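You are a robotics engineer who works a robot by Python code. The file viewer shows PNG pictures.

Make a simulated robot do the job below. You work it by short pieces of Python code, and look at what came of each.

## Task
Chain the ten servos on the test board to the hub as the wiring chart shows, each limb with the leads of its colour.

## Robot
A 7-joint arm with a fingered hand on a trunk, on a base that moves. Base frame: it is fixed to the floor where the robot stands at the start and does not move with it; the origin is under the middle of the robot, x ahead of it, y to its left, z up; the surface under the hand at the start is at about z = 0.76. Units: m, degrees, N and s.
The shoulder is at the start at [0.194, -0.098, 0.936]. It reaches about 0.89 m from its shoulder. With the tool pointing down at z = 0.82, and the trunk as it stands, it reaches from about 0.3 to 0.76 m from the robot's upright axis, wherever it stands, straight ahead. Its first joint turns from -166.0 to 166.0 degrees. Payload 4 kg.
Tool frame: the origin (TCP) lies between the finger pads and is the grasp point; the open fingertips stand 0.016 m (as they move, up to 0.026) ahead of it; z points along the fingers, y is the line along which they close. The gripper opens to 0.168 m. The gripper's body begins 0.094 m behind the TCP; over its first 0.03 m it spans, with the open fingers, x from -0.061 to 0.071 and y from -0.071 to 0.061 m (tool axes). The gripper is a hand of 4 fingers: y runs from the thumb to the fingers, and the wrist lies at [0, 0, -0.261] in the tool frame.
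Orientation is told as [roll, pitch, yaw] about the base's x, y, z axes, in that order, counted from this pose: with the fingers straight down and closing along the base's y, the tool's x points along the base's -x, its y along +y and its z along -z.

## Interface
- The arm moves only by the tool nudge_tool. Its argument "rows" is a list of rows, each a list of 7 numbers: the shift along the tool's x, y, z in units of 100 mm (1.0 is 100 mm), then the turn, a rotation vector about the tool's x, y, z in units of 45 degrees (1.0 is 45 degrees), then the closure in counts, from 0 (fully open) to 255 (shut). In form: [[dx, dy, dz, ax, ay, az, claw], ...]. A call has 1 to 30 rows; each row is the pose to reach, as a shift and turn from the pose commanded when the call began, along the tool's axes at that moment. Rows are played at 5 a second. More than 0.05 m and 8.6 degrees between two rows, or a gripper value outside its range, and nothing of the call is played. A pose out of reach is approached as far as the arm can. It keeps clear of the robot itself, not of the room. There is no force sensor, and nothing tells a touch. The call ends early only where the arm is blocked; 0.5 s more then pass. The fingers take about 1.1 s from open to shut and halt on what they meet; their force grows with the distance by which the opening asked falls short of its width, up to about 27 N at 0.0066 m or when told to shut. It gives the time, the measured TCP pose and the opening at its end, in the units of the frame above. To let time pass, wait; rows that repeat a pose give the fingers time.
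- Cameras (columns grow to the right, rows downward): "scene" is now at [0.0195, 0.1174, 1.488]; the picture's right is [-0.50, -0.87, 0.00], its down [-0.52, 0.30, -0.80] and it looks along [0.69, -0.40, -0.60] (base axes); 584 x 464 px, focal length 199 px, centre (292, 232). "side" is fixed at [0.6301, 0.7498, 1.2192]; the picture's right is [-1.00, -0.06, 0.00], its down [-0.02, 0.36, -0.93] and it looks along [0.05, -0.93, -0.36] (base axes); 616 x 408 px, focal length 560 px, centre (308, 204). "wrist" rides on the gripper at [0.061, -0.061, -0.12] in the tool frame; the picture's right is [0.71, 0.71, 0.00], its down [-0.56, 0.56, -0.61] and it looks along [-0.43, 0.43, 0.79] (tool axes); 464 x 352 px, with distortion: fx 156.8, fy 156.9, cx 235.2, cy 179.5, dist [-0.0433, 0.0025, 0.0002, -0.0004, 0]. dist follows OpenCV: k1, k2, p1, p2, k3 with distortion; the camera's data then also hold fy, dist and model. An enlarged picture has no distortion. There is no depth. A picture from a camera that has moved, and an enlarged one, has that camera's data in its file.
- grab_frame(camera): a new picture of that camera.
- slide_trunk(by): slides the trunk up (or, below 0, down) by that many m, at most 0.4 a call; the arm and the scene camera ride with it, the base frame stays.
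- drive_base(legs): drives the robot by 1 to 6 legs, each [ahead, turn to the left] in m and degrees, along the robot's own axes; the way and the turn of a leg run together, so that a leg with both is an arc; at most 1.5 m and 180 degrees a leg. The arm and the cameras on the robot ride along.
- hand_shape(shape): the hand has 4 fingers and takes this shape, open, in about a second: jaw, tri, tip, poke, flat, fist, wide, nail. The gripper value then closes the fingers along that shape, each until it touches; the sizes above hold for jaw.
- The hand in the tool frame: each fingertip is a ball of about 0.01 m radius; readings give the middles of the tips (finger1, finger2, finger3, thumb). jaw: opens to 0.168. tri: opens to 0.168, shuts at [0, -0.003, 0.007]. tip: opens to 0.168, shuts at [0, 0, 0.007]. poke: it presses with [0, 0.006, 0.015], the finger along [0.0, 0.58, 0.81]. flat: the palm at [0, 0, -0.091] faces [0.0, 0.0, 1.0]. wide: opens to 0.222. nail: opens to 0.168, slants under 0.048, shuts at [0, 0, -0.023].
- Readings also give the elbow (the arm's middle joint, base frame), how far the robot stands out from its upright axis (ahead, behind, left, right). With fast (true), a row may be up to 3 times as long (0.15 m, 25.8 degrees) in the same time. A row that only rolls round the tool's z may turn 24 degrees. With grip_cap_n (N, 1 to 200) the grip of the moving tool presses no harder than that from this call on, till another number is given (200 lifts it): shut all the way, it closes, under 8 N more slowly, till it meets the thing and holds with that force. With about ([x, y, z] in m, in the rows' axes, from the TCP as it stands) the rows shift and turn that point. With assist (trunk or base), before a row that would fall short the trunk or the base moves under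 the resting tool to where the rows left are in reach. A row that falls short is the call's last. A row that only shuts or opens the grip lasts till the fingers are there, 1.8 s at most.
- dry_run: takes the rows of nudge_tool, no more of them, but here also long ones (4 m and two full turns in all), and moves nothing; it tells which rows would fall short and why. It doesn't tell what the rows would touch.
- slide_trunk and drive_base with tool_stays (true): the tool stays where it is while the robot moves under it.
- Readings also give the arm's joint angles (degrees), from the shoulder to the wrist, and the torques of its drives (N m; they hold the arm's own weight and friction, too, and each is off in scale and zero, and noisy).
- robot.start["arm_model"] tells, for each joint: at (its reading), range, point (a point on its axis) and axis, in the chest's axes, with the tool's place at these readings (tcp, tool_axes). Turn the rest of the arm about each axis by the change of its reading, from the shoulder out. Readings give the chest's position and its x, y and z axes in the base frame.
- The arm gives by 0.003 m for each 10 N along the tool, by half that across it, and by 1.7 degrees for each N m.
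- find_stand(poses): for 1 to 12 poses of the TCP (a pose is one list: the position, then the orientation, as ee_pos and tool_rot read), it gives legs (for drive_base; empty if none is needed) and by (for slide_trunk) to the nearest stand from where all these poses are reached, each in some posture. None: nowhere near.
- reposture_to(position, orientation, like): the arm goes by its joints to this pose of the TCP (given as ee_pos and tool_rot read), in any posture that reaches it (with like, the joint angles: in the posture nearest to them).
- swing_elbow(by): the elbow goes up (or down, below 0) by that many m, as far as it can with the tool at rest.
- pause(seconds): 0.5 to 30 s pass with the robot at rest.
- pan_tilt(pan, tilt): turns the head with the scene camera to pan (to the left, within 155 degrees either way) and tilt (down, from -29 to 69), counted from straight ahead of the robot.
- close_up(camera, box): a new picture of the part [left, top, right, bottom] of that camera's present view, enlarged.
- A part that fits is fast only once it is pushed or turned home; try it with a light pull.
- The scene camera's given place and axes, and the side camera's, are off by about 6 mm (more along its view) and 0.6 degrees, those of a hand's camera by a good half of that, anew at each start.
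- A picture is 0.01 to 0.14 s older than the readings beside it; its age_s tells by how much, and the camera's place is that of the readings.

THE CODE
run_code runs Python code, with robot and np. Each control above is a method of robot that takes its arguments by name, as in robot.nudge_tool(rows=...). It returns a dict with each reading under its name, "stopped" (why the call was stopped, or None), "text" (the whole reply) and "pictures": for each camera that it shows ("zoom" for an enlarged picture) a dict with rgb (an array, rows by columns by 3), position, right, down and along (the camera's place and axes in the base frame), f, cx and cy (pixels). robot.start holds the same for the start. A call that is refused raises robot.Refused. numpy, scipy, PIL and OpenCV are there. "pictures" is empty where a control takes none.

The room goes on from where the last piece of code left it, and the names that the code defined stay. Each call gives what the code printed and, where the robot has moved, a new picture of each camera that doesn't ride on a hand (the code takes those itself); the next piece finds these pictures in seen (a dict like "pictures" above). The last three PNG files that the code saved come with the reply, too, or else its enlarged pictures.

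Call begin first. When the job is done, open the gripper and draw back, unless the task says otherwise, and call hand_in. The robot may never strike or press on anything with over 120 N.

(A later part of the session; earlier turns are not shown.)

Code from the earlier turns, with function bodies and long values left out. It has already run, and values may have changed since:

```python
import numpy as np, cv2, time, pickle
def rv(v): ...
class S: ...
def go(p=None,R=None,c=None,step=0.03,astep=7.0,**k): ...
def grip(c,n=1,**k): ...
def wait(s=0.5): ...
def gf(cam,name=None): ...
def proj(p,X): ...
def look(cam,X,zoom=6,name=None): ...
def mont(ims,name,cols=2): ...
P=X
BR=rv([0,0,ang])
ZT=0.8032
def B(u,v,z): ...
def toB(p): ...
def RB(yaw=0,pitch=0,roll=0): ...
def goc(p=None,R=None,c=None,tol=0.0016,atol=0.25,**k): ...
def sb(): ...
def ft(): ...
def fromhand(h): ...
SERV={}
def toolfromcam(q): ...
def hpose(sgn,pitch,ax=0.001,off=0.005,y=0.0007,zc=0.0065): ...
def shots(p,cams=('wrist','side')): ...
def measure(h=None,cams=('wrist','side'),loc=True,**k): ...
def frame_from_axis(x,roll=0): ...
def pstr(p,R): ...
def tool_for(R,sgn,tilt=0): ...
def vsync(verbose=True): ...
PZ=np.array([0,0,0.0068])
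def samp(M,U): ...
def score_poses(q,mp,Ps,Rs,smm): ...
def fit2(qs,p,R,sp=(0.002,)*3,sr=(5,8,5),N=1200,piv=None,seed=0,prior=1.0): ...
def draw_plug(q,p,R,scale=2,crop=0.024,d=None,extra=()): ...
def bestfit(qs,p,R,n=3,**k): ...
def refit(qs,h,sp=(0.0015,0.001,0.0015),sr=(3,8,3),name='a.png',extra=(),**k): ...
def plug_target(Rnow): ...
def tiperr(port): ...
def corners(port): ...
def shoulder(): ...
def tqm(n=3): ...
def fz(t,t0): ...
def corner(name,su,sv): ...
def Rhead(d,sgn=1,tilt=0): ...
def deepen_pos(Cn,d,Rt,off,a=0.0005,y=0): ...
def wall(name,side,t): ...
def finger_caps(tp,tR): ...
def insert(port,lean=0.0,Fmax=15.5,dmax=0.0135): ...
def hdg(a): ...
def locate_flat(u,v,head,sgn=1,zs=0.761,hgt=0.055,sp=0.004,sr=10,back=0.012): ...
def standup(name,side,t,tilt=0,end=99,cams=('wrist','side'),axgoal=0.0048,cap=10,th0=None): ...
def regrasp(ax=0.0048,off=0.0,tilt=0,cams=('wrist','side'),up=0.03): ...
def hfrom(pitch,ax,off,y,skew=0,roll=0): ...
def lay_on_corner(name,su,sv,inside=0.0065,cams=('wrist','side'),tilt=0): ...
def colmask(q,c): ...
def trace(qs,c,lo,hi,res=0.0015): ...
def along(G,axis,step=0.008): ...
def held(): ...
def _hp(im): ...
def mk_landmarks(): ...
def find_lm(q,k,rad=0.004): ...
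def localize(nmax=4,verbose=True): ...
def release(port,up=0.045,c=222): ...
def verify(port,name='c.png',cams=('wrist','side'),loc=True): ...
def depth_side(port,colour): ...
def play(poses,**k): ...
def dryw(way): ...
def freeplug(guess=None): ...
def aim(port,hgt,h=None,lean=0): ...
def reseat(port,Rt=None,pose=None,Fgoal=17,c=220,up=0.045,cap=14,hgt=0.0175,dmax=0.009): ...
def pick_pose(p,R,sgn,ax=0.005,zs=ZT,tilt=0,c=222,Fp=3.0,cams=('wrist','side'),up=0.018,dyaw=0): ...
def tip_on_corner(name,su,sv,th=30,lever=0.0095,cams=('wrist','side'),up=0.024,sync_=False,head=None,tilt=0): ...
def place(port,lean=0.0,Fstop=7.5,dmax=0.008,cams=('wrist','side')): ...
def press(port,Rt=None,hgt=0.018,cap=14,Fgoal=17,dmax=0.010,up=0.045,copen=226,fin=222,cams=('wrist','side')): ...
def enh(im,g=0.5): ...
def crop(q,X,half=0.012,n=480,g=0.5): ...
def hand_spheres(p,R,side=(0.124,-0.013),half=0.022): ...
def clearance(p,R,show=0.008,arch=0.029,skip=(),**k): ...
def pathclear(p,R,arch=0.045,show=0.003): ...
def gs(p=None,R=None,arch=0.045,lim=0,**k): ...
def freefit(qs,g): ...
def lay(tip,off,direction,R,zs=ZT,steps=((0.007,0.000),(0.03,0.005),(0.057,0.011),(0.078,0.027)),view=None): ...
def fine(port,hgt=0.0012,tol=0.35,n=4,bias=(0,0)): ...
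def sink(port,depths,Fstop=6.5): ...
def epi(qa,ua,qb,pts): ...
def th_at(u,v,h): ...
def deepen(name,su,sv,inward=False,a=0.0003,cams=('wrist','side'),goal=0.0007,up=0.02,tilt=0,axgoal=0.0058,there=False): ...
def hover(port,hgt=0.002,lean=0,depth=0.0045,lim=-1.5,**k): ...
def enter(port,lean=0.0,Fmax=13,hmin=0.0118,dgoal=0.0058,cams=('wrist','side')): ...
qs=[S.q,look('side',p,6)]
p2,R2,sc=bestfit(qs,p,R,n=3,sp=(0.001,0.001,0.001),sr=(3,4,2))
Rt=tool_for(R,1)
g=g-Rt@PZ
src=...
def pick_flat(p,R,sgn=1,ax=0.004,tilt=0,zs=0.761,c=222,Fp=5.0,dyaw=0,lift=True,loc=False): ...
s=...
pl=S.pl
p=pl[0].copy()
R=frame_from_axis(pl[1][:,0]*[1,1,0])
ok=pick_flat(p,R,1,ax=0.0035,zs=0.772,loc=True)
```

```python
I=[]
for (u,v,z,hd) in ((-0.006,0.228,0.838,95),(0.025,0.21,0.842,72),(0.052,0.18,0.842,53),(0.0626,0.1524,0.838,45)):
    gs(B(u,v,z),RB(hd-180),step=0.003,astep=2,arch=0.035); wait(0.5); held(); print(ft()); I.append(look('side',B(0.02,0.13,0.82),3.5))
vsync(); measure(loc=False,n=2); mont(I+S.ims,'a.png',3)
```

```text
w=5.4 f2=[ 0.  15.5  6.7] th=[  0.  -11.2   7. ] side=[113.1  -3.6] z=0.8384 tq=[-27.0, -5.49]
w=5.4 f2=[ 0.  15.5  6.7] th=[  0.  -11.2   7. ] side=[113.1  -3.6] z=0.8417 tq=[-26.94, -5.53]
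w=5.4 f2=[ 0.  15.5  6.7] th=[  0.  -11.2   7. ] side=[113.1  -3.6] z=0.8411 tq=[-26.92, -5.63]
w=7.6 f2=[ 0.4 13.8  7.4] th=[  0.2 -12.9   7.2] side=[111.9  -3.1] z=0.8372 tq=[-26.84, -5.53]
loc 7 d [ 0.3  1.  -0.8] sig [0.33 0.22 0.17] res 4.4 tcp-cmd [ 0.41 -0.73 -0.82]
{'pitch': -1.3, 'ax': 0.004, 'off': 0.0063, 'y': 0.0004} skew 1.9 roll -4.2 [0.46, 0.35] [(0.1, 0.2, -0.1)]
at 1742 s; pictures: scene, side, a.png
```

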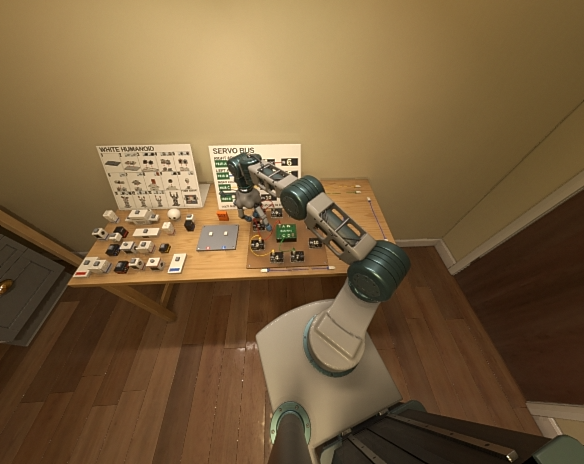

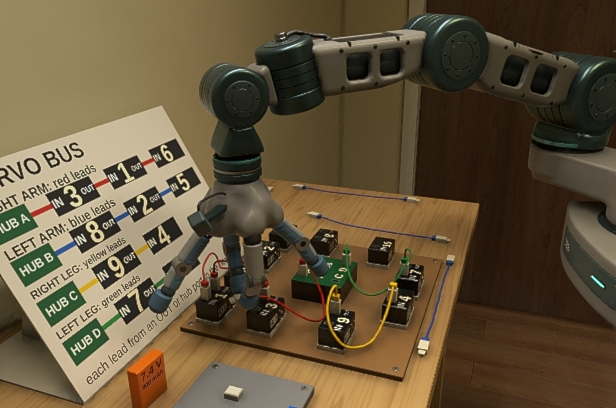

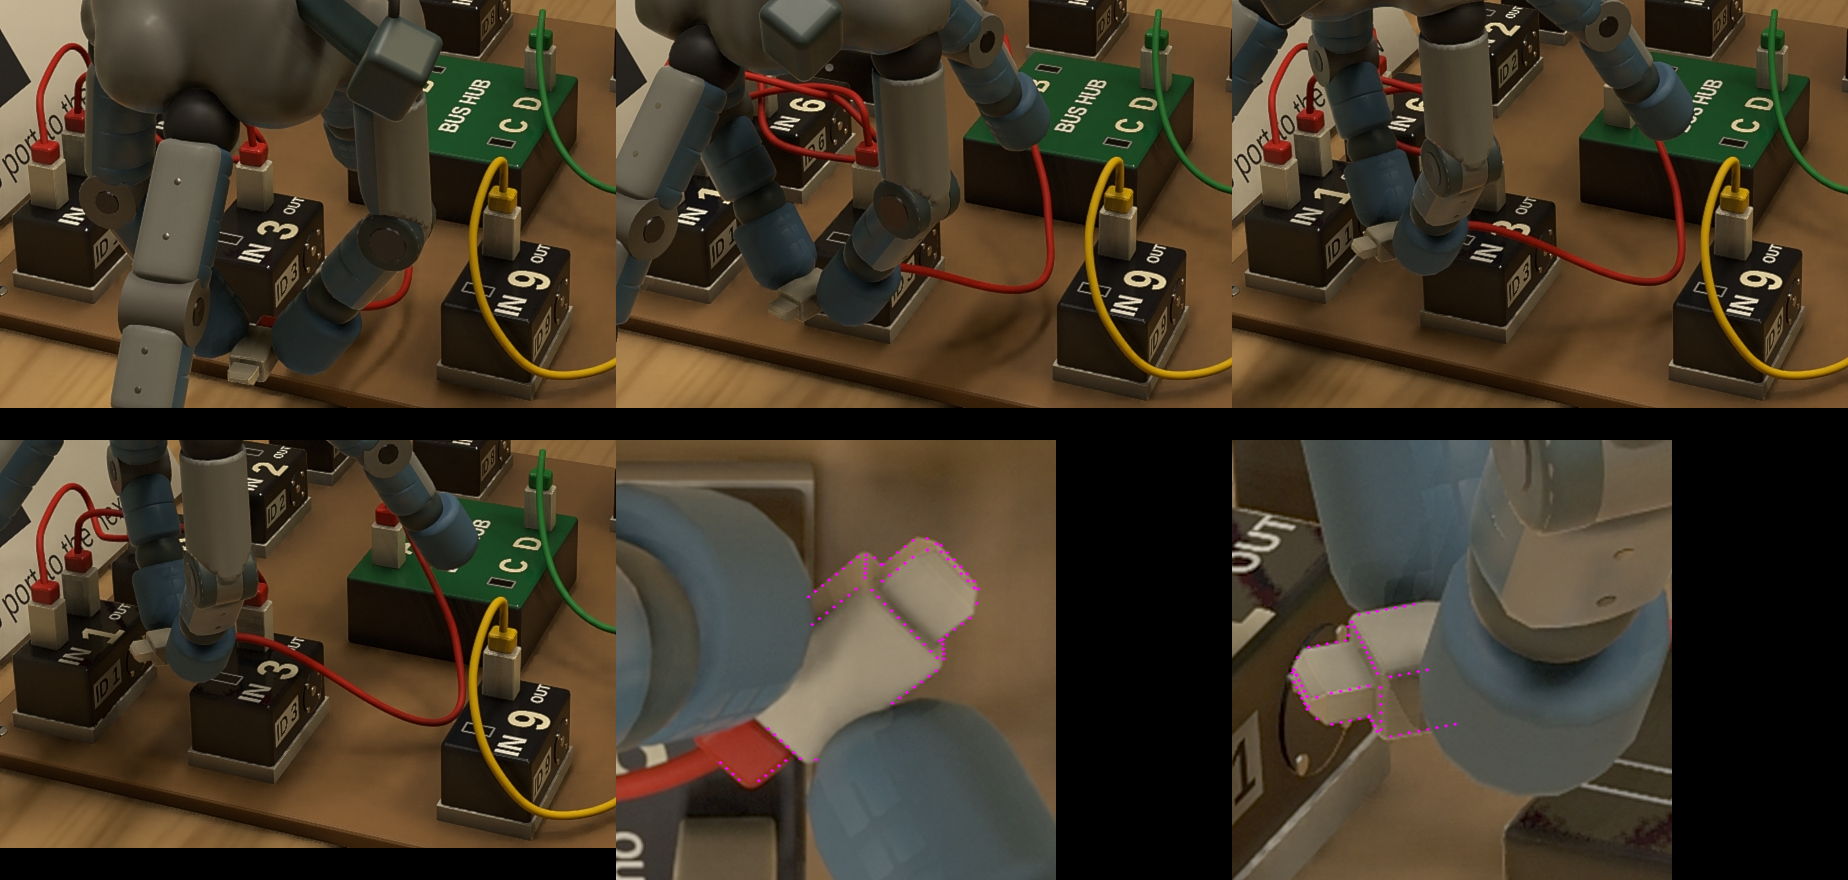

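```python
deepen('3',1,1); I=S.ims; h=tip_on_corner('3',1,1,th=30); mont(I+S.ims,'a.png',4); sb()
```

```text
{'pinch+1/s3': 0.8, 'pinch-1/s3': 0.8}
loc 7 d [-0.6  0.2 -0.7] sig [0.26 0.21 0.16] res 4.8 tcp-cmd [-0.09  0.2   0.33]
{'pitch': -1.4, 'ax': 0.0041, 'off': 0.0064, 'y': 0.0005} skew 1.9 roll -2.4 [0.46, 0.36] [(0.1, 0.1, -0.3)]
{'pitch': 1.3, 'ax': 0.0052, 'off': 0.0009, 'y': 0.0009} skew 1.5 roll -2.0 [0.51, 0.38] [(0.0, 0.0, -0.1)]
{'pitch': -0.4, 'ax': 0.0053, 'off': 0.0011, 'y': 0.0009} skew 1.7 roll -2.7 [0.46, 0.42] [(0.0, 0.2, -0.0)]
w=7.1 f2=[-0.1 13.5  6.5] th=[  0.4 -12.5   6.6] side=[111.9  -3.1] z=0.8382 tq=[-26.56, -5.55]
{}
{'pitch': 17.2, 'ax': 0.0052, 'off': -0.0009, 'y': 0.0004} skew 4.0 roll -1.5 [0.46, 0.36] [(0.0, 0.2, -1.0), (0.0, 0.5, -1.2)]
t 1757.0 B [0.0693 0.1601 0.8333] cmdB [0.0693 0.1601 0.8333] rotB [  -0.4    0.1 -134.9] w 0.0071 q [53.3, -79.0, 65.0, 39.3, -1.2, 75.6, 89.1]
at 1757 s; pictures: scene, side, a.png
```

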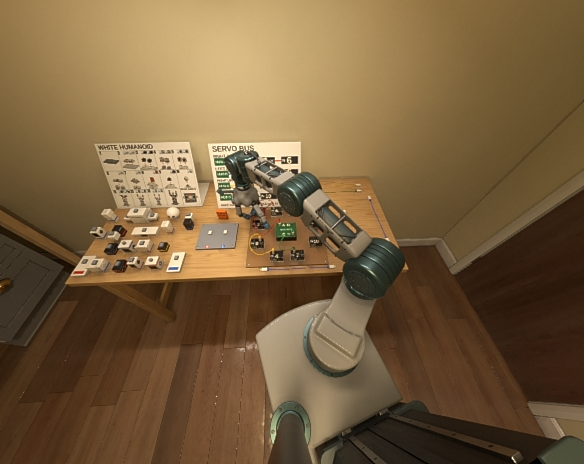

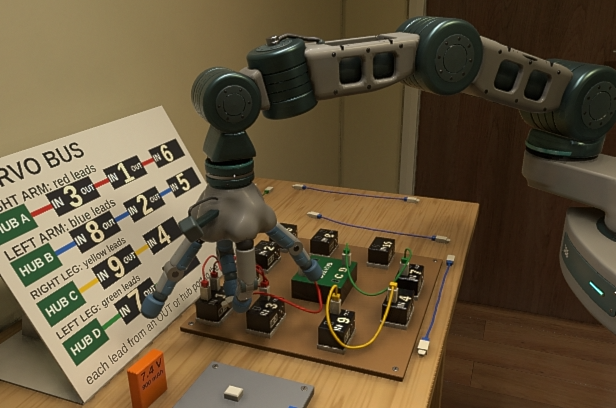

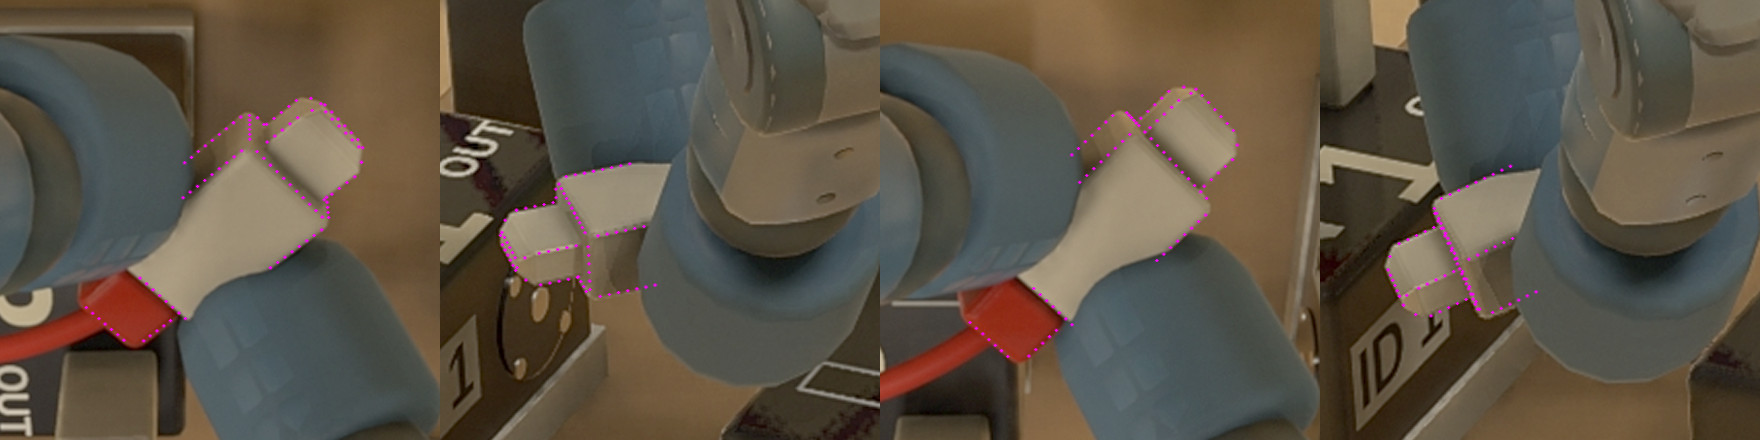

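```python
go(S.cp+[0,0,0.01],step=0.004)
for (u,v,z,hd) in ((0.045,0.195,0.845,58),(0.0,0.20,0.845,80),(-0.02,0.197,0.835,90),(-0.02,0.197,0.80,90)):
    gs(B(u,v,z),RB(hd-180),step=0.005,astep=3,arch=0.035)
wait(0.5); held(); vsync(); print(S.lobs)
qa=look('wrist',B(-0.02,0.2237,0.772),2.5); qb=look('side',B(-0.03,0.2237,0.772),5)
def mark(q,pts,col=(255,0,255)):
    im=enh(q['rgb'],0.75).copy()
    for X in pts: cv2.circle(im,tuple(int(a) for a in (proj(q,X)*8).round()),10,col,-1,cv2.LINE_AA,3)
    return im
L=[B(u,0.2237,0.772) for u in np.arange(-0.064,0.075,0.008)]+[B(-0.0636,v,0.772) for v in np.arange(0.23,0.28,0.008)]
mont([cv2.resize(mark(q,L),None,fx=1.6,fy=1.6,interpolation=cv2.INTER_CUBIC) for q in (qa,qb)],'a.png')
```

```text
loc 4 d [ 0.1  0.7 -1.4] sig [0.32 0.18 0.23] res 2.0 tcp-cmd [ 0.15 -0.53  0.78]
[('IN3', array([2. , 0.2])), ('N3', array([ 1.2, -0.2])), ('i3', array([-1.,  0.])), ('IN4', array([-0. , -0.2]))]
at 1766 s; pictures: scene, side, a.png
```

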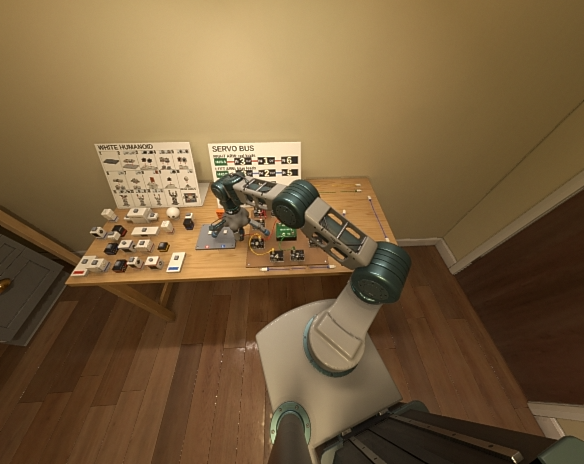

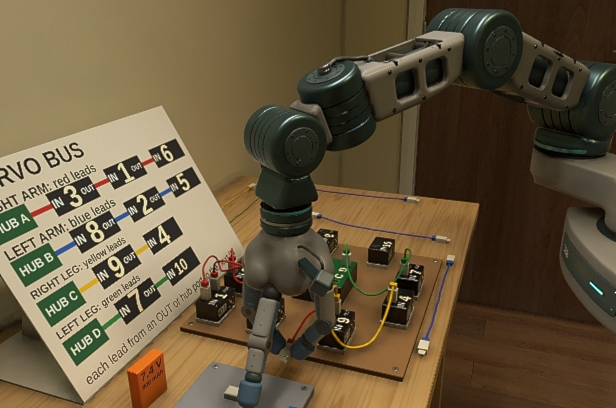

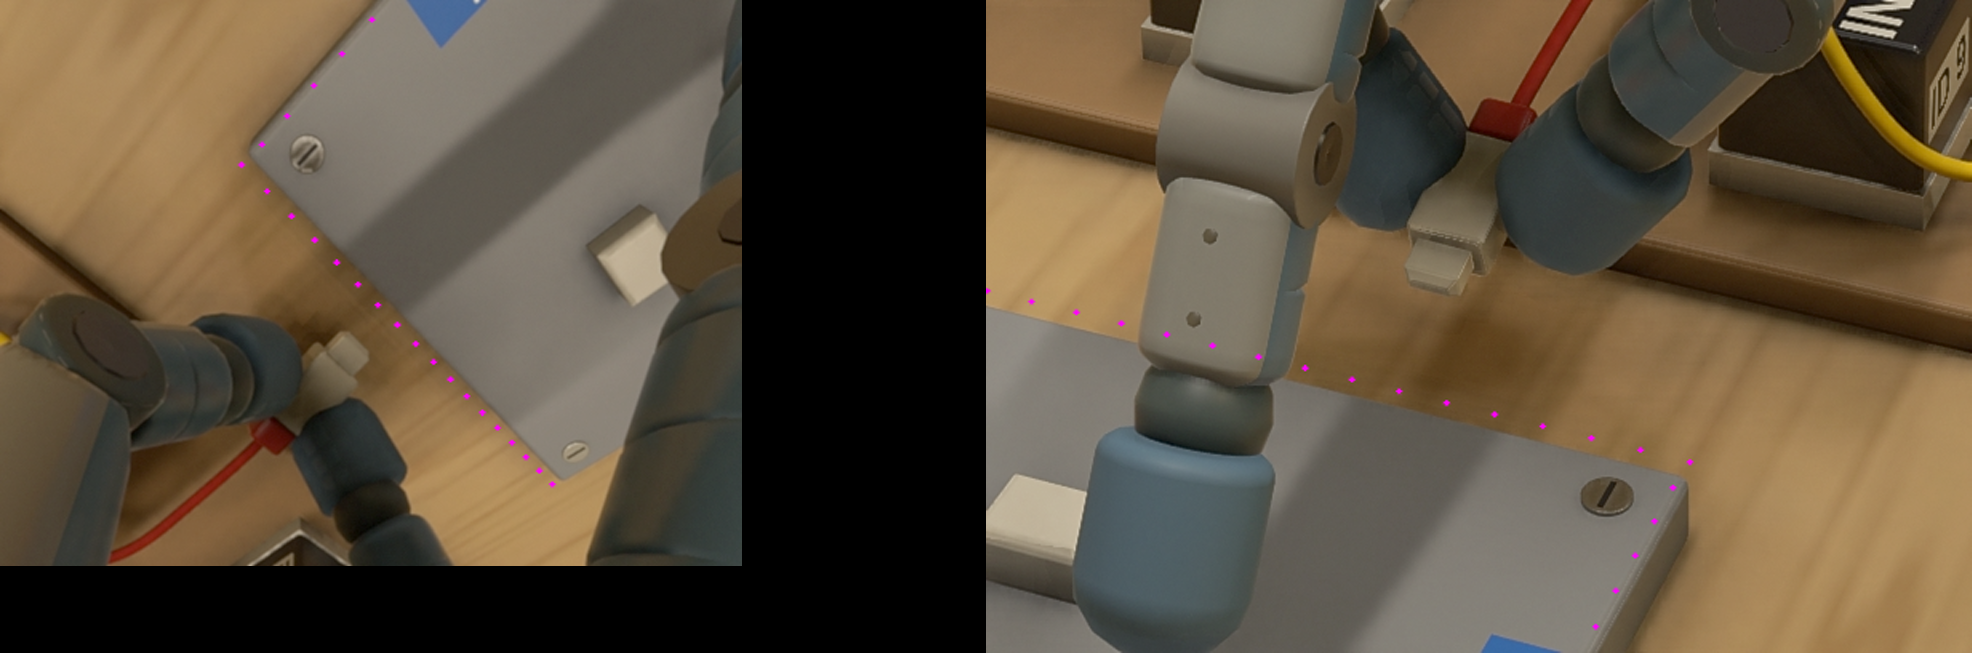

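```python
def edge_err(q,v,z,us):
    g=cv2.GaussianBlur(q['rgb'].astype(np.float32),(0,0),0.8); f=(g[...,2]+5)/(g[...,0]+5); out=[]
    for u in us:
        vs=np.arange(-0.004,0.0101,0.0001); U=proj(q,np.array([B(u,v+d,z) for d in vs])); s=samp(f,U[None])[0]; k=np.argmax(np.diff(s)); out.append(v+vs[k]+0.00005)
    return np.array(out)
for z in (0.769,0.771,0.773):
    print(z,edge_err(qa,0.2237,z,[-0.05,-0.03,-0.02,0.0,0.03]).round(4),edge_err(qb,0.2237,z,[-0.055,-0.04,-0.02,-0.01]).round(4))
```

```text
0.769 [0.2258 0.2256 0.2258 0.2258 0.2258] [0.2236 0.2238 0.2238 0.2236]
0.771 [0.2262 0.226  0.226  0.2262 0.2264] [0.226  0.2262 0.226  0.226 ]
0.773 [0.2266 0.2266 0.2264 0.2266 0.2268] [0.2284 0.2284 0.2282 0.2284]
at 1766 s; pictures: none, as the robot has not moved
```

```python
src='''
def wall(name,side,t):
    """top-edge point and inward normal; side: 'L','R','N'(near),'F'(far); t: place along the edge (board coordinate)"""
    b,z=((-0.0645,0.0745,0.2261,0.395),0.771) if name=='plate' else (SERV[name],ZT)
    return {'L':(B(t,b[3],z),BR@[0,-1,0]),'R':(B(t,b[2],z),BR@[0,1,0]),'N':(B(b[0],t,z),BR@[1,0,0]),'F':(B(b[1],t,z),BR@[-1,0,0])}[side]
'''
open('lib39.py','w').write(src); exec(src)
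s=open('lib34.py').read().replace("(-0.064,0.074,0.2235,0.395,0.76,0.772)","(-0.0645,0.0745,0.2261,0.395,0.76,0.771)"); open('lib34.py','w').write(s); exec(s)
s=open('lib17.py').read(); s=s[s.index('def standup'):].replace("max(S.cp[2],0.83)]","max(S.cp[2],E[2]+0.027)]"); open('lib40.py','w').write(s); exec(s)
standup('plate','R',-0.02,0,end=97); sb()
```

```text
{'side-1/board': 2.9, 'pinch+1/table': 1.9, 'pinch-1/table': 1.9, 'side+1/plate': 0.9}
localize: nothing seen
{'pitch': 15.9, 'ax': 0.0052, 'off': -0.0004, 'y': 0.0003} skew 1.4 roll -1.5 [0.48, 0.46] [(0.0, 0.3, -1.1)]
localize: nothing seen
{'pitch': 40.9, 'ax': 0.0041, 'off': 0.0014, 'y': 0.0012} skew -0.6 roll -1.1 [0.4, 0.38] [(0.0, 0.3, -0.0)]
loc 1 d [ 0.8  0.9 -0.7] sig [0.49 0.97 0.72] res 0.1 tcp-cmd [-1.01  0.89 -0.04]
{'pitch': 85.8, 'ax': 0.0031, 'off': 0.0025, 'y': 0.0005} skew -0.2 roll 2.1 [0.44, 0.35] [(0.3, 2.8, -0.0), (0.4, 2.2, -0.1), (0.4, 2.2, -0.6)]
w=7.5 f2=[ 0.2 11.6  5.4] th=[ 0.2 -9.4  5.3] side=[99.8  4.7] z=0.8062 tq=[-26.09, -5.48]
t 1779.4 B [-0.0222  0.224   0.8062] cmdB [-0.0222  0.224   0.8062] rotB [  0.    0.1 -89.8] w 0.0075 q [53.8, -91.6, 62.7, 49.2, 0.0, 68.0, 55.0]
at 1779 s; pictures: scene, side, a.png
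```

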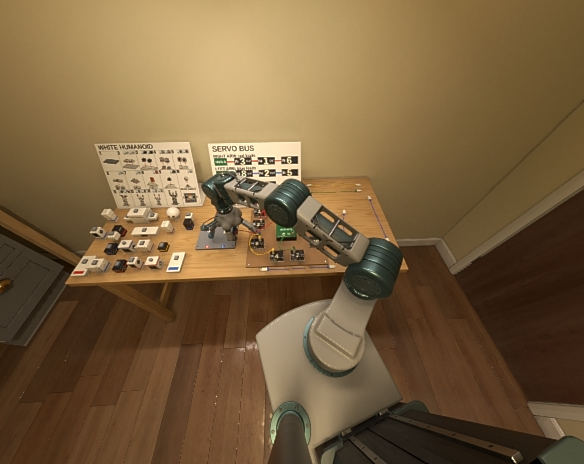

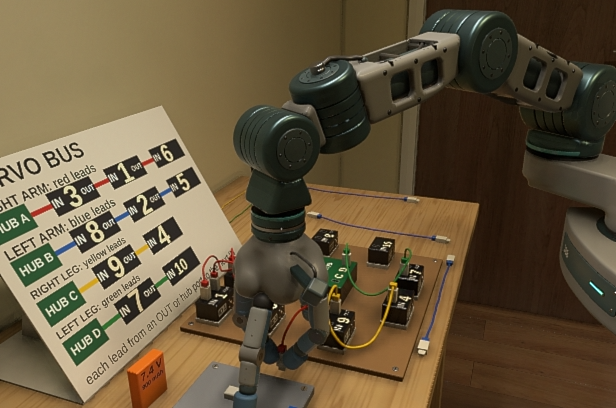

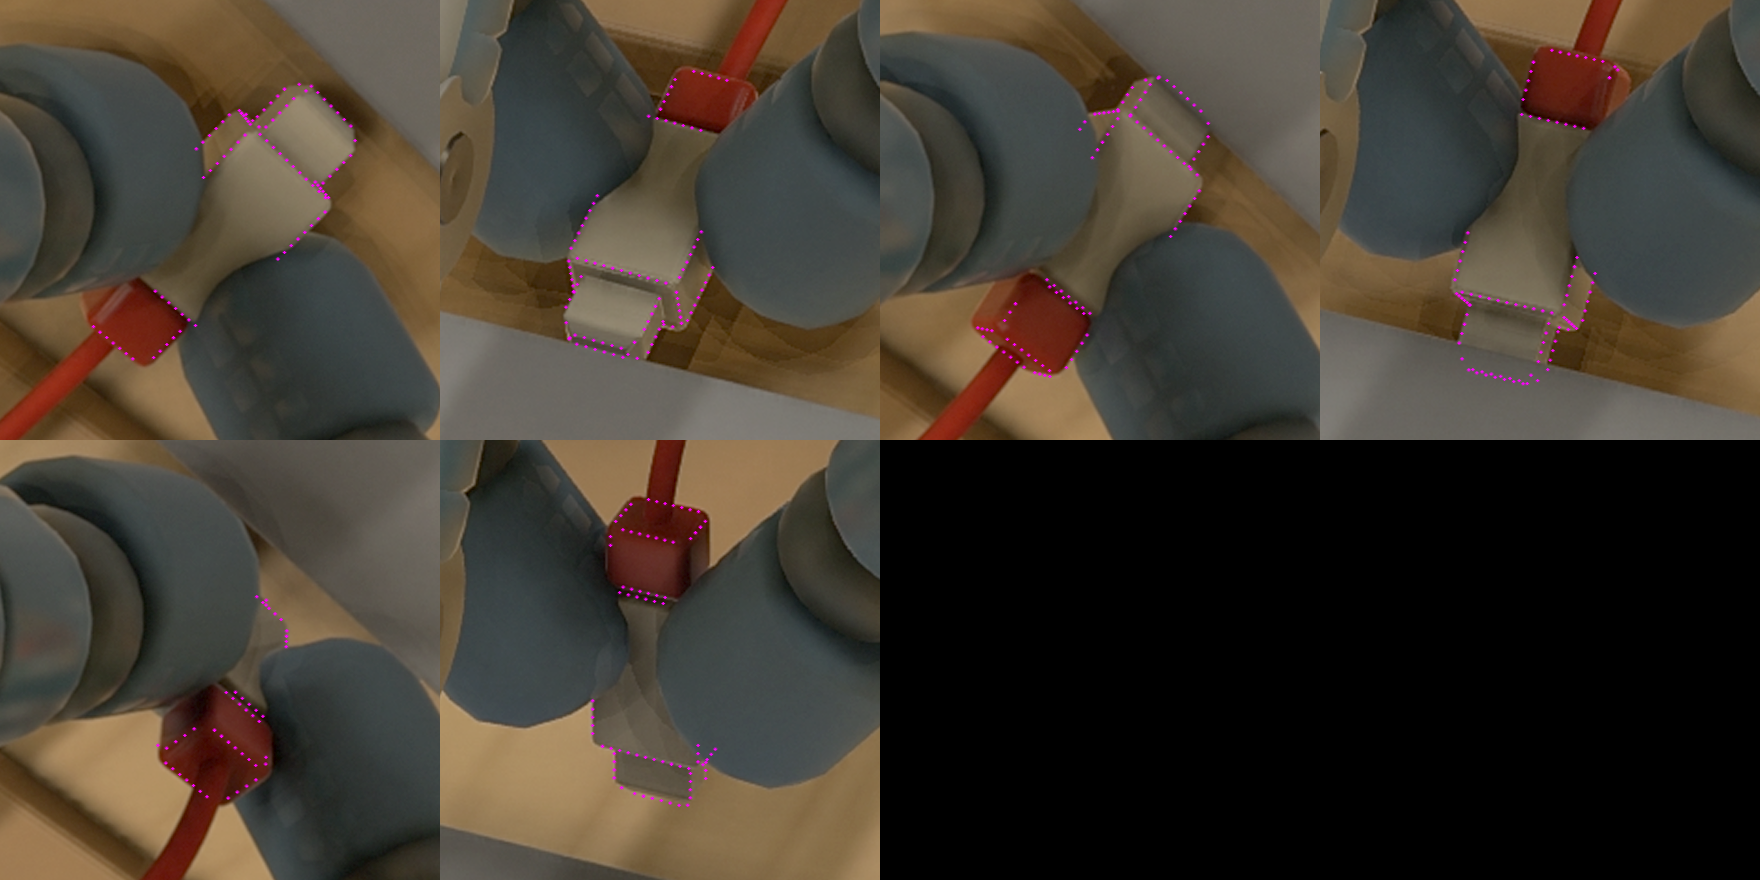

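```python
gs(B(-0.018,0.21,0.85),step=0.005); gs(B(-0.005,0.19,0.885),step=0.005); gs(B(0.045,0.175,0.885),step=0.005); gs(B(0.052,0.145,0.85),step=0.004); wait(0.5); held(); vsync()
measure(loc=False,n=2); I=[look('side',B(0.02,0.1,0.83),4)]
e,a=hover('i3'); sb(); mont(S.ims+I+[look('side',B(0.02,0.1,0.83),4),look('wrist',B(0.03,0.1,0.82),2)],'a.png',3)
```

```text
loc 9 d [0.1 0.6 0.4] sig [0.23 0.16 0.15] res 15.6 tcp-cmd [0.65 0.05 0.77]
{'pitch': 86.0, 'ax': 0.003, 'off': 0.0025, 'y': 0.0005} skew -0.6 roll 1.5 [0.4, 0.32] [(0.1, 0.5, -0.2)]
rot [  0.6  -4.  -88.6] {}
loc 9 d [ 2.2  0.6 -0.6] sig [0.19 0.12 0.13] res 14.2 tcp-cmd [ 0.16 -0.1  -1.29]
{'pitch': 82.8, 'ax': 0.003, 'off': 0.0023, 'y': 0.0003} skew -0.9 roll 1.0 [0.41, 0.34] [(0.0, 0.1, -0.0), (0.0, 0.2, -0.1)]
  i3: tip du -0.13 dv 1.25 dz 0.65 mm; tilt about u 3.2 v 0.3 yaw 0.6
t 1793.4 B [0.0516 0.1418 0.8305] cmdB [0.0516 0.1418 0.8305] rotB [  0.7  -3.9 -88.5] w 0.0075 q [52.8, -81.7, 58.5, 52.3, 10.1, 71.1, 35.2]
at 1793 s; pictures: scene, side, a.png
```

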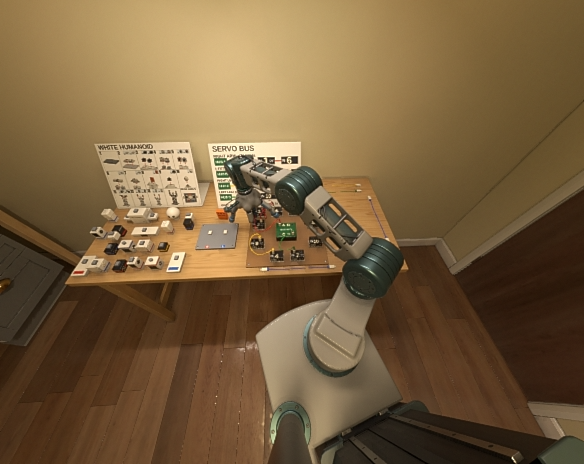

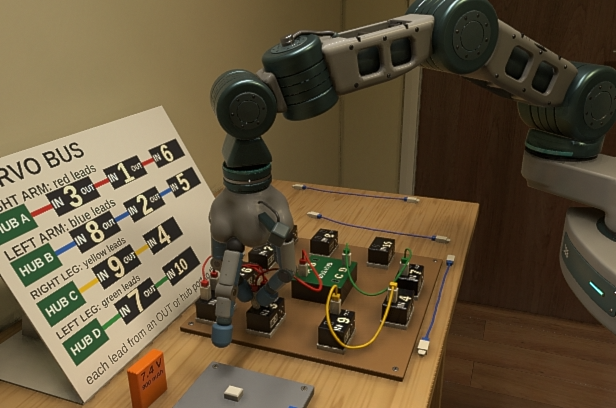

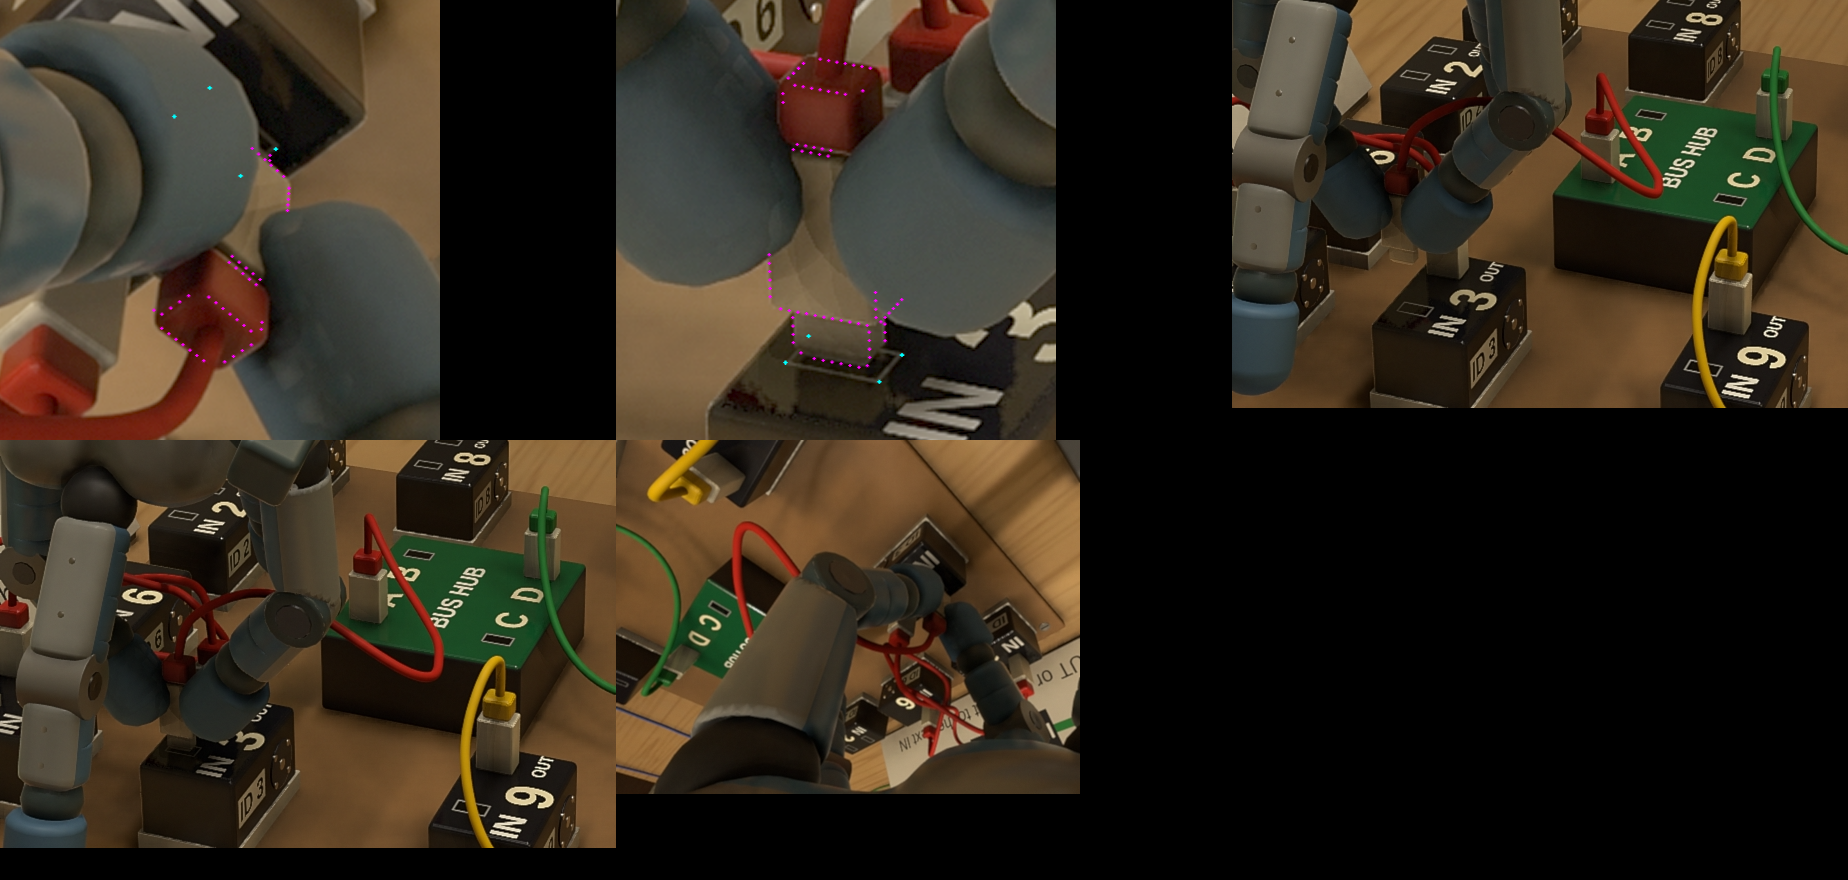

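```python
S.xt=np.array([2.,0,0]); fine('i3'); measure(loc=False,n=2,extra=corners('i3'),sr=(1.5,3,1.5),sp=(0.0007,0.0005,0.0007)); fine('i3'); ok=enter('i3'); print(ok,ft()); S.xt=np.zeros(3); I=S.ims
if ok:
    go(S.cp+[0,0,0.003],step=0.001); print(press('i3',RB(-90),hgt=0.0225-S.depth,dmax=0.013,copen=229)); mont(I+S.ims,'c.png',4)
sb()
```

```text
i3: tip du -0.16 dv -0.40 dz 1.63 mm; tilt about u 2.2 v 0.4 yaw 0.1
  i3: tip du -0.14 dv 0.77 dz 0.49 mm; tilt about u 2.2 v 0.3 yaw 0.1
  i3: tip du -0.11 dv -0.20 dz 1.39 mm; tilt about u 2.3 v 0.4 yaw 0.0
{'pitch': 84.7, 'ax': 0.0029, 'off': 0.0023, 'y': 0.0003} skew -0.8 roll 1.4 [0.43, 0.35] [(0.0, 0.0, -0.0)]
  i3: tip du -0.04 dv 0.25 dz 2.32 mm; tilt about u 1.9 v 0.1 yaw 0.1
push [(2, 5.6, 0.0), (4, 8.3, 0.0), (5, 11.1, 1.7), (6, 11.0, 1.9), (7, 6.3, 5.6), (8, 9.1, 6.1)]
{'pitch': 99.1, 'ax': -0.0024, 'off': 0.0012, 'y': 0.0003} skew -2.3 roll 0.3 [0.47, 0.37] [(0.0, 0.1, -0.0), (0.0, 0.4, -0.5)]
  i3: tip du -0.51 dv -0.91 dz -0.03 mm; tilt about u -12.4 v 1.3 yaw 0.9
False w=8.7 f2=[ 0.1 10.9  4.6] th=[ 0.1 -8.5  4.5] side=[99.8  4.7] z=0.8237 tq=[-20.36, -3.59]
t 1806.0 B [0.0516 0.1427 0.8237] cmdB [0.0517 0.1416 0.8217] rotB [  0.9  -3.3 -88.5] w 0.0087 q [53.5, -82.1, 59.0, 52.8, 8.5, 69.7, 36.4]
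at 1806 s; pictures: scene, side, a.png
```

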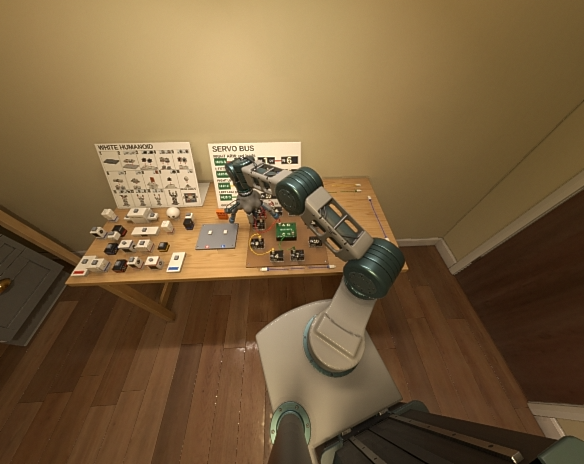

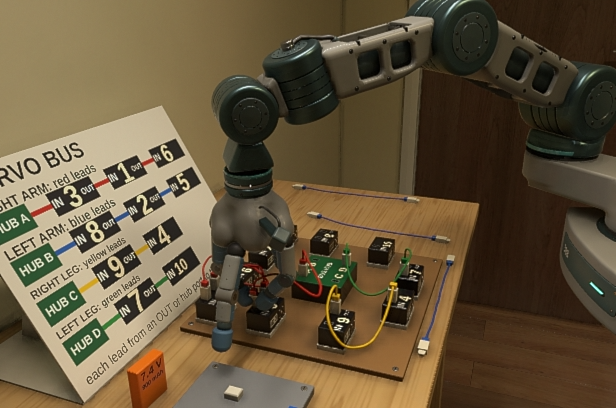

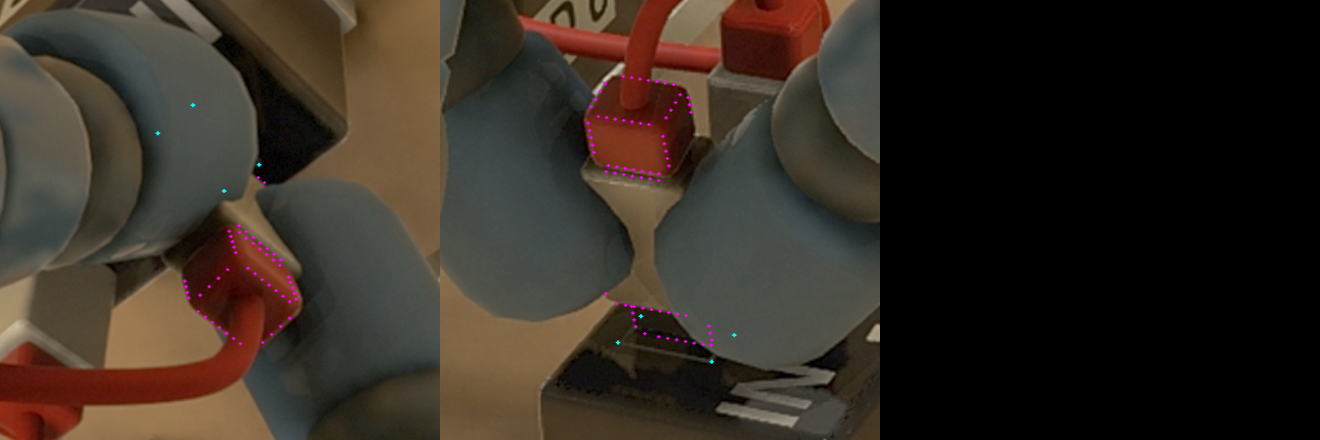

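```python
go(S.cp+[0,0,0.006],step=0.001); wait(0.5); held(); vsync()
measure(loc=False,extra=corners('i3'),n=4,sr=(2,6,2),sp=(0.001,0.0007,0.001)); tiperr('i3'); sb()
mont(S.ims+[crop(S.qs[1],P['i3']+[0,0,0.003],n=440)],'a.png',3)
```

```text
loc 9 d [-0.3  1.3 -0.7] sig [0.18 0.12 0.13] res 13.3 tcp-cmd [ 0.17  0.03 -0.3 ]
{'pitch': 97.7, 'ax': -0.0019, 'off': 0.0011, 'y': 0.0001} skew -0.9 roll 0.1 [0.47, 0.34] [(0.0, 0.1, -0.0), (0.0, 0.3, -0.0), (0.1, 0.3, -0.1)]
  i3: tip du -0.14 dv -1.66 dz 3.10 mm; tilt about u -11.2 v 0.1 yaw 1.3
t 1808.5 B [0.0518 0.1416 0.8274] cmdB [0.0518 0.1416 0.8274] rotB [  0.6  -3.4 -88.5] w 0.0086 q [53.3, -81.8, 58.5, 52.9, 8.7, 70.2, 36.2]
at 1808 s; pictures: scene, side, a.png
```

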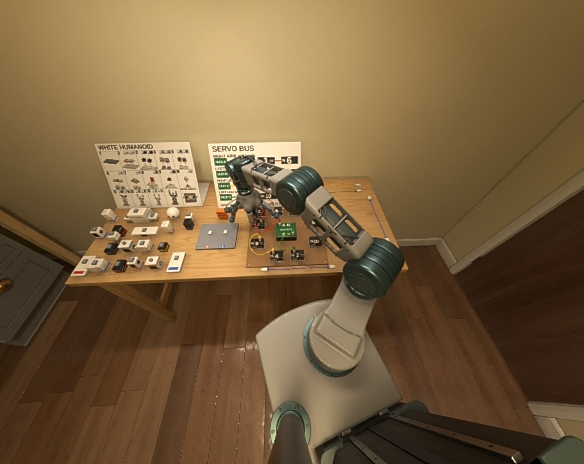

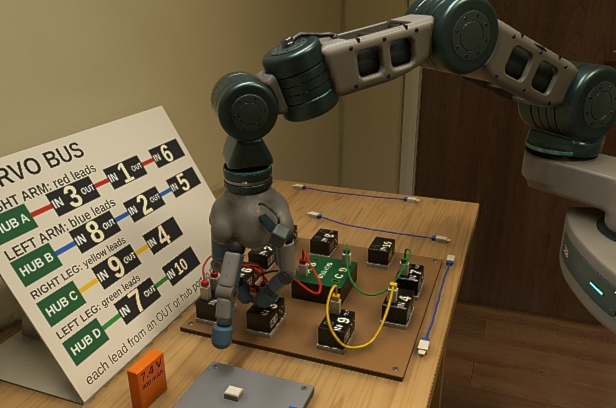

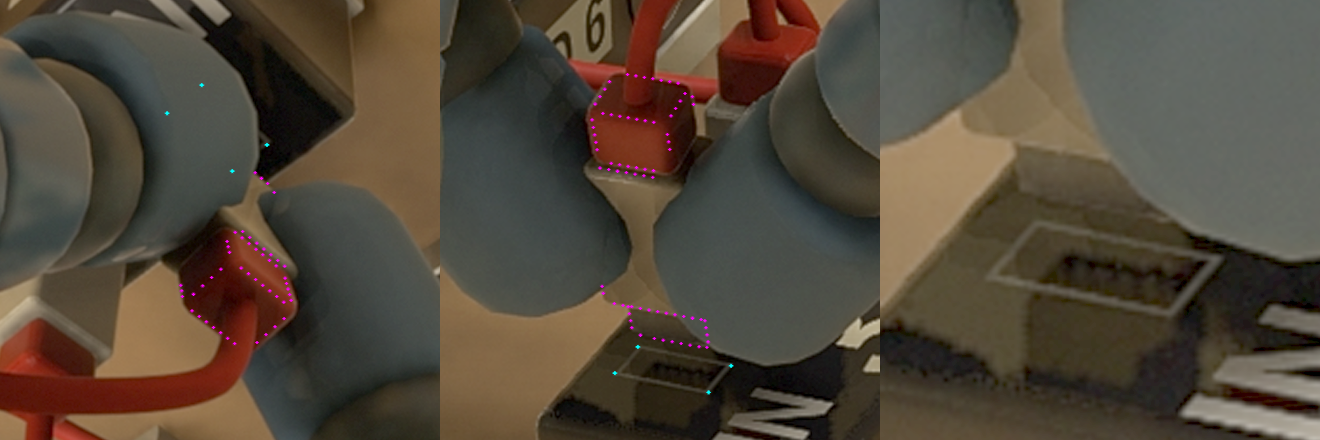

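```python
src='''
def tipvec(port):
    p,R=fromhand(S.h); return (p+R[:,0]*0.017-P[port])@BR*1e3
def thread(port,bias=(0,0),zs=(1.6,0.9,0.3,-0.3,-0.9,-1.5),tol=0.3):
    """feed the nose in by small steps, steering sideways by the wrist camera; returns the force at the end"""
    pt,Rt=aim(port,0.0022); go(pt,Rt,step=0.001,astep=2); wait(0.5); vsync(False); t0=tqm(2); S.t0=t0; log=[]; F=0
    for z in zs:
        for it in range(3):
            e=tipvec(port); de=np.r_[np.array(bias)-e[:2],z-e[2]]
            if it and np.hypot(*de[:2])<tol+0.1 and abs(de[2])<0.5: break
            if it and e[2]<0.2: break
            de[:2]*=0.8 if np.hypot(*de[:2])>0.15 else 0; de[2]=max(de[2],-1.0)
            go(S.cp+BR@de*1e-3,step=0.001); F=fz(tqm(1),t0); localize(verbose=False)
        log.append(tuple(float(round(x,1)) for x in np.r_[tipvec(port),F]))
        if F>6.5: break
    print('thread',log); measure(loc=False,extra=corners(port),n=2,sr=(1.5,4,1.5),sp=(0.0008,0.0005,0.0007)); return tiperr(port)[0],F
def shove(port,Fmax=13,hmin=0.0106,dgoal=4.8,n=9):
    """go on straight down until the plug stands by friction"""
    p0=S.cp.copy(); log=[]
    for i in range(1,n+1):
        go(p0-[0,0,0.001*i],step=0.001); F=fz(tqm(1),S.t0); localize(verbose=False); e=tipvec(port); hp=(S.p+S.R@[0,0,0.0065])[2]-ZT; log.append((F,float(round(-e[2],1))))
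        if F>Fmax or -e[2]>dgoal or hp<hmin: break
    print('shove',log); h=S.h
    measure((h[0]-h[1][:,0]*0.001,h[1]),loc=False,extra=corners(port),sp=(0.0015,0.0008,0.0012),sr=(2,5,2)); e,a=tiperr(port); S.depth=-e[2]*1e-3
    return bool(e[2]<-3.0 and abs(e[0])<1.8 and abs(e[1])<2.0)
'''
open('lib41.py','w').write(src); exec(src)
S.xt=np.array([0,0,1.]); e,a=hover('i3',hgt=0.003,depth=0.004); I=S.ims
e,F=thread('i3'); mont(I+S.ims+[crop(S.qs[1],P['i3']+[0,0,0.003],n=440)],'a.png',3); sb()
```

```text
rot [  0.9   7.7 -88.8] {'pinch+1/s3': 1.4, 'pinch-1/s3': 0.9, 'side-1/shub': 3.1}
loc 9 d [ 0.4  1.2 -1.5] sig [0.19 0.15 0.13] res 14.3 tcp-cmd [ 0.17 -0.47  0.07]
{'pitch': 97.1, 'ax': -0.0011, 'off': 0.0014, 'y': 0.0005} skew -1.3 roll -0.1 [0.48, 0.35] [(0.4, 0.7, -0.2), (0.2, 0.4, -0.2)]
  i3: tip du 0.42 dv -0.56 dz 2.30 mm; tilt about u 0.8 v 0.7 yaw 1.4
thread [(0.2, -0.4, 1.8, -0.3), (-0.3, -0.0, 1.0, 0.7), (-0.2, 0.1, 0.1, 2.1), (-0.3, 0.2, -0.4, 2.7), (0.4, 0.3, -0.8, 2.2), (0.3, 0.3, -0.9, 3.0)]
{'pitch': 93.4, 'ax': -0.0015, 'off': 0.0009, 'y': 0.0003} skew -1.9 roll -0.0 [0.47, 0.36] [(0.0, 0.1, -0.1)]
  i3: tip du -0.15 dv 1.76 dz -0.56 mm; tilt about u 3.9 v 0.8 yaw 1.4
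t 1823.5 B [0.0518 0.1397 0.8246] cmdB [0.0516 0.1399 0.8238] rotB [  1.2   7.3 -88.5] w 0.0083 q [63.4, -85.4, 57.2, 56.4, -10.3, 60.5, 47.2]
at 1824 s; pictures: scene, side, a.png
```

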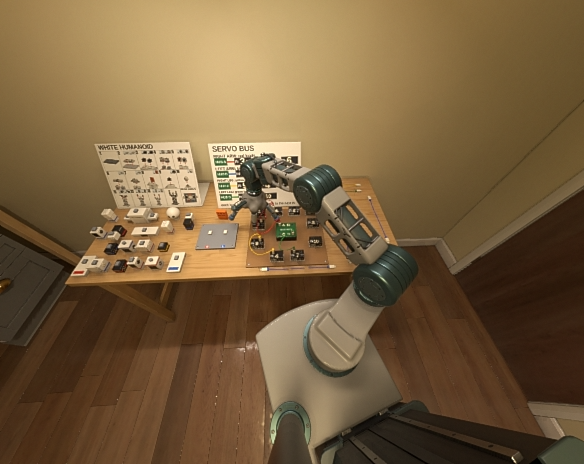

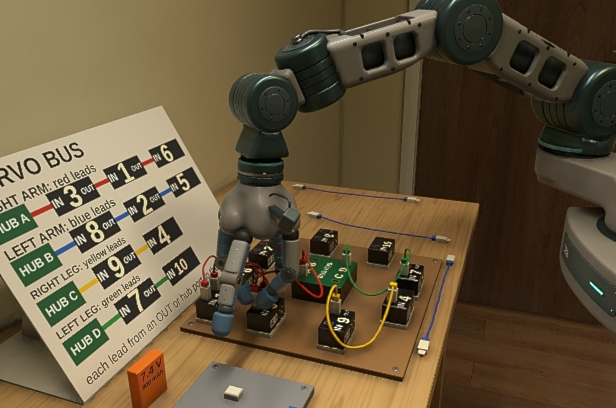

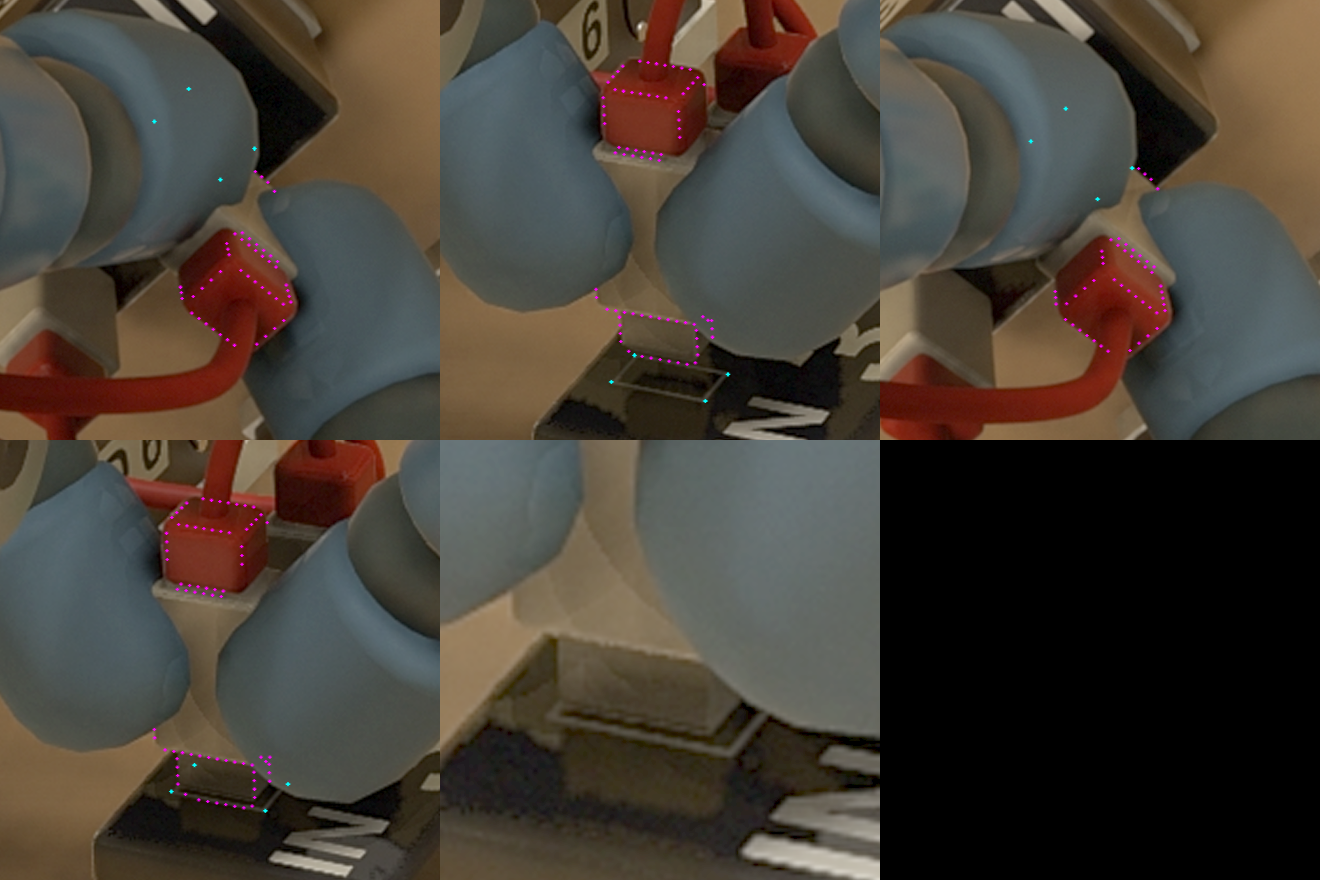

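```python
go(S.cp+BR@[0,0.0008,-0.0005],step=0.001); ok=shove('i3',n=10,Fmax=14); print(ok,ft()); I=S.ims+[crop(S.qs[1],P['i3']+[0,0,0.003],n=440)]; mont(I,'a.png',3); S.xt=np.zeros(3)
```

```text
shove [(5.8, 1.4), (7.0, 1.9), (8.0, 2.0), (9.6, 2.5), (11.6, 3.0), (11.7, 3.4), (11.5, 3.4), (9.5, 6.0)]
{'pitch': 97.3, 'ax': -0.0054, 'off': 0.0005, 'y': -0.0005} skew -1.5 roll 0.4 [0.43, 0.37] [(0.0, 0.0, -0.1), (0.0, 0.1, -0.1)]
  i3: tip du -1.06 dv 2.20 dz -2.05 mm; tilt about u 0.0 v 0.4 yaw 0.8
False w=8.8 f2=[ 0.1 10.9  4.6] th=[ 0.5 -8.8  4.8] side=[99.8  4.7] z=0.8192 tq=[-20.19, -3.61]
at 1832 s; pictures: scene, side, a.png
```

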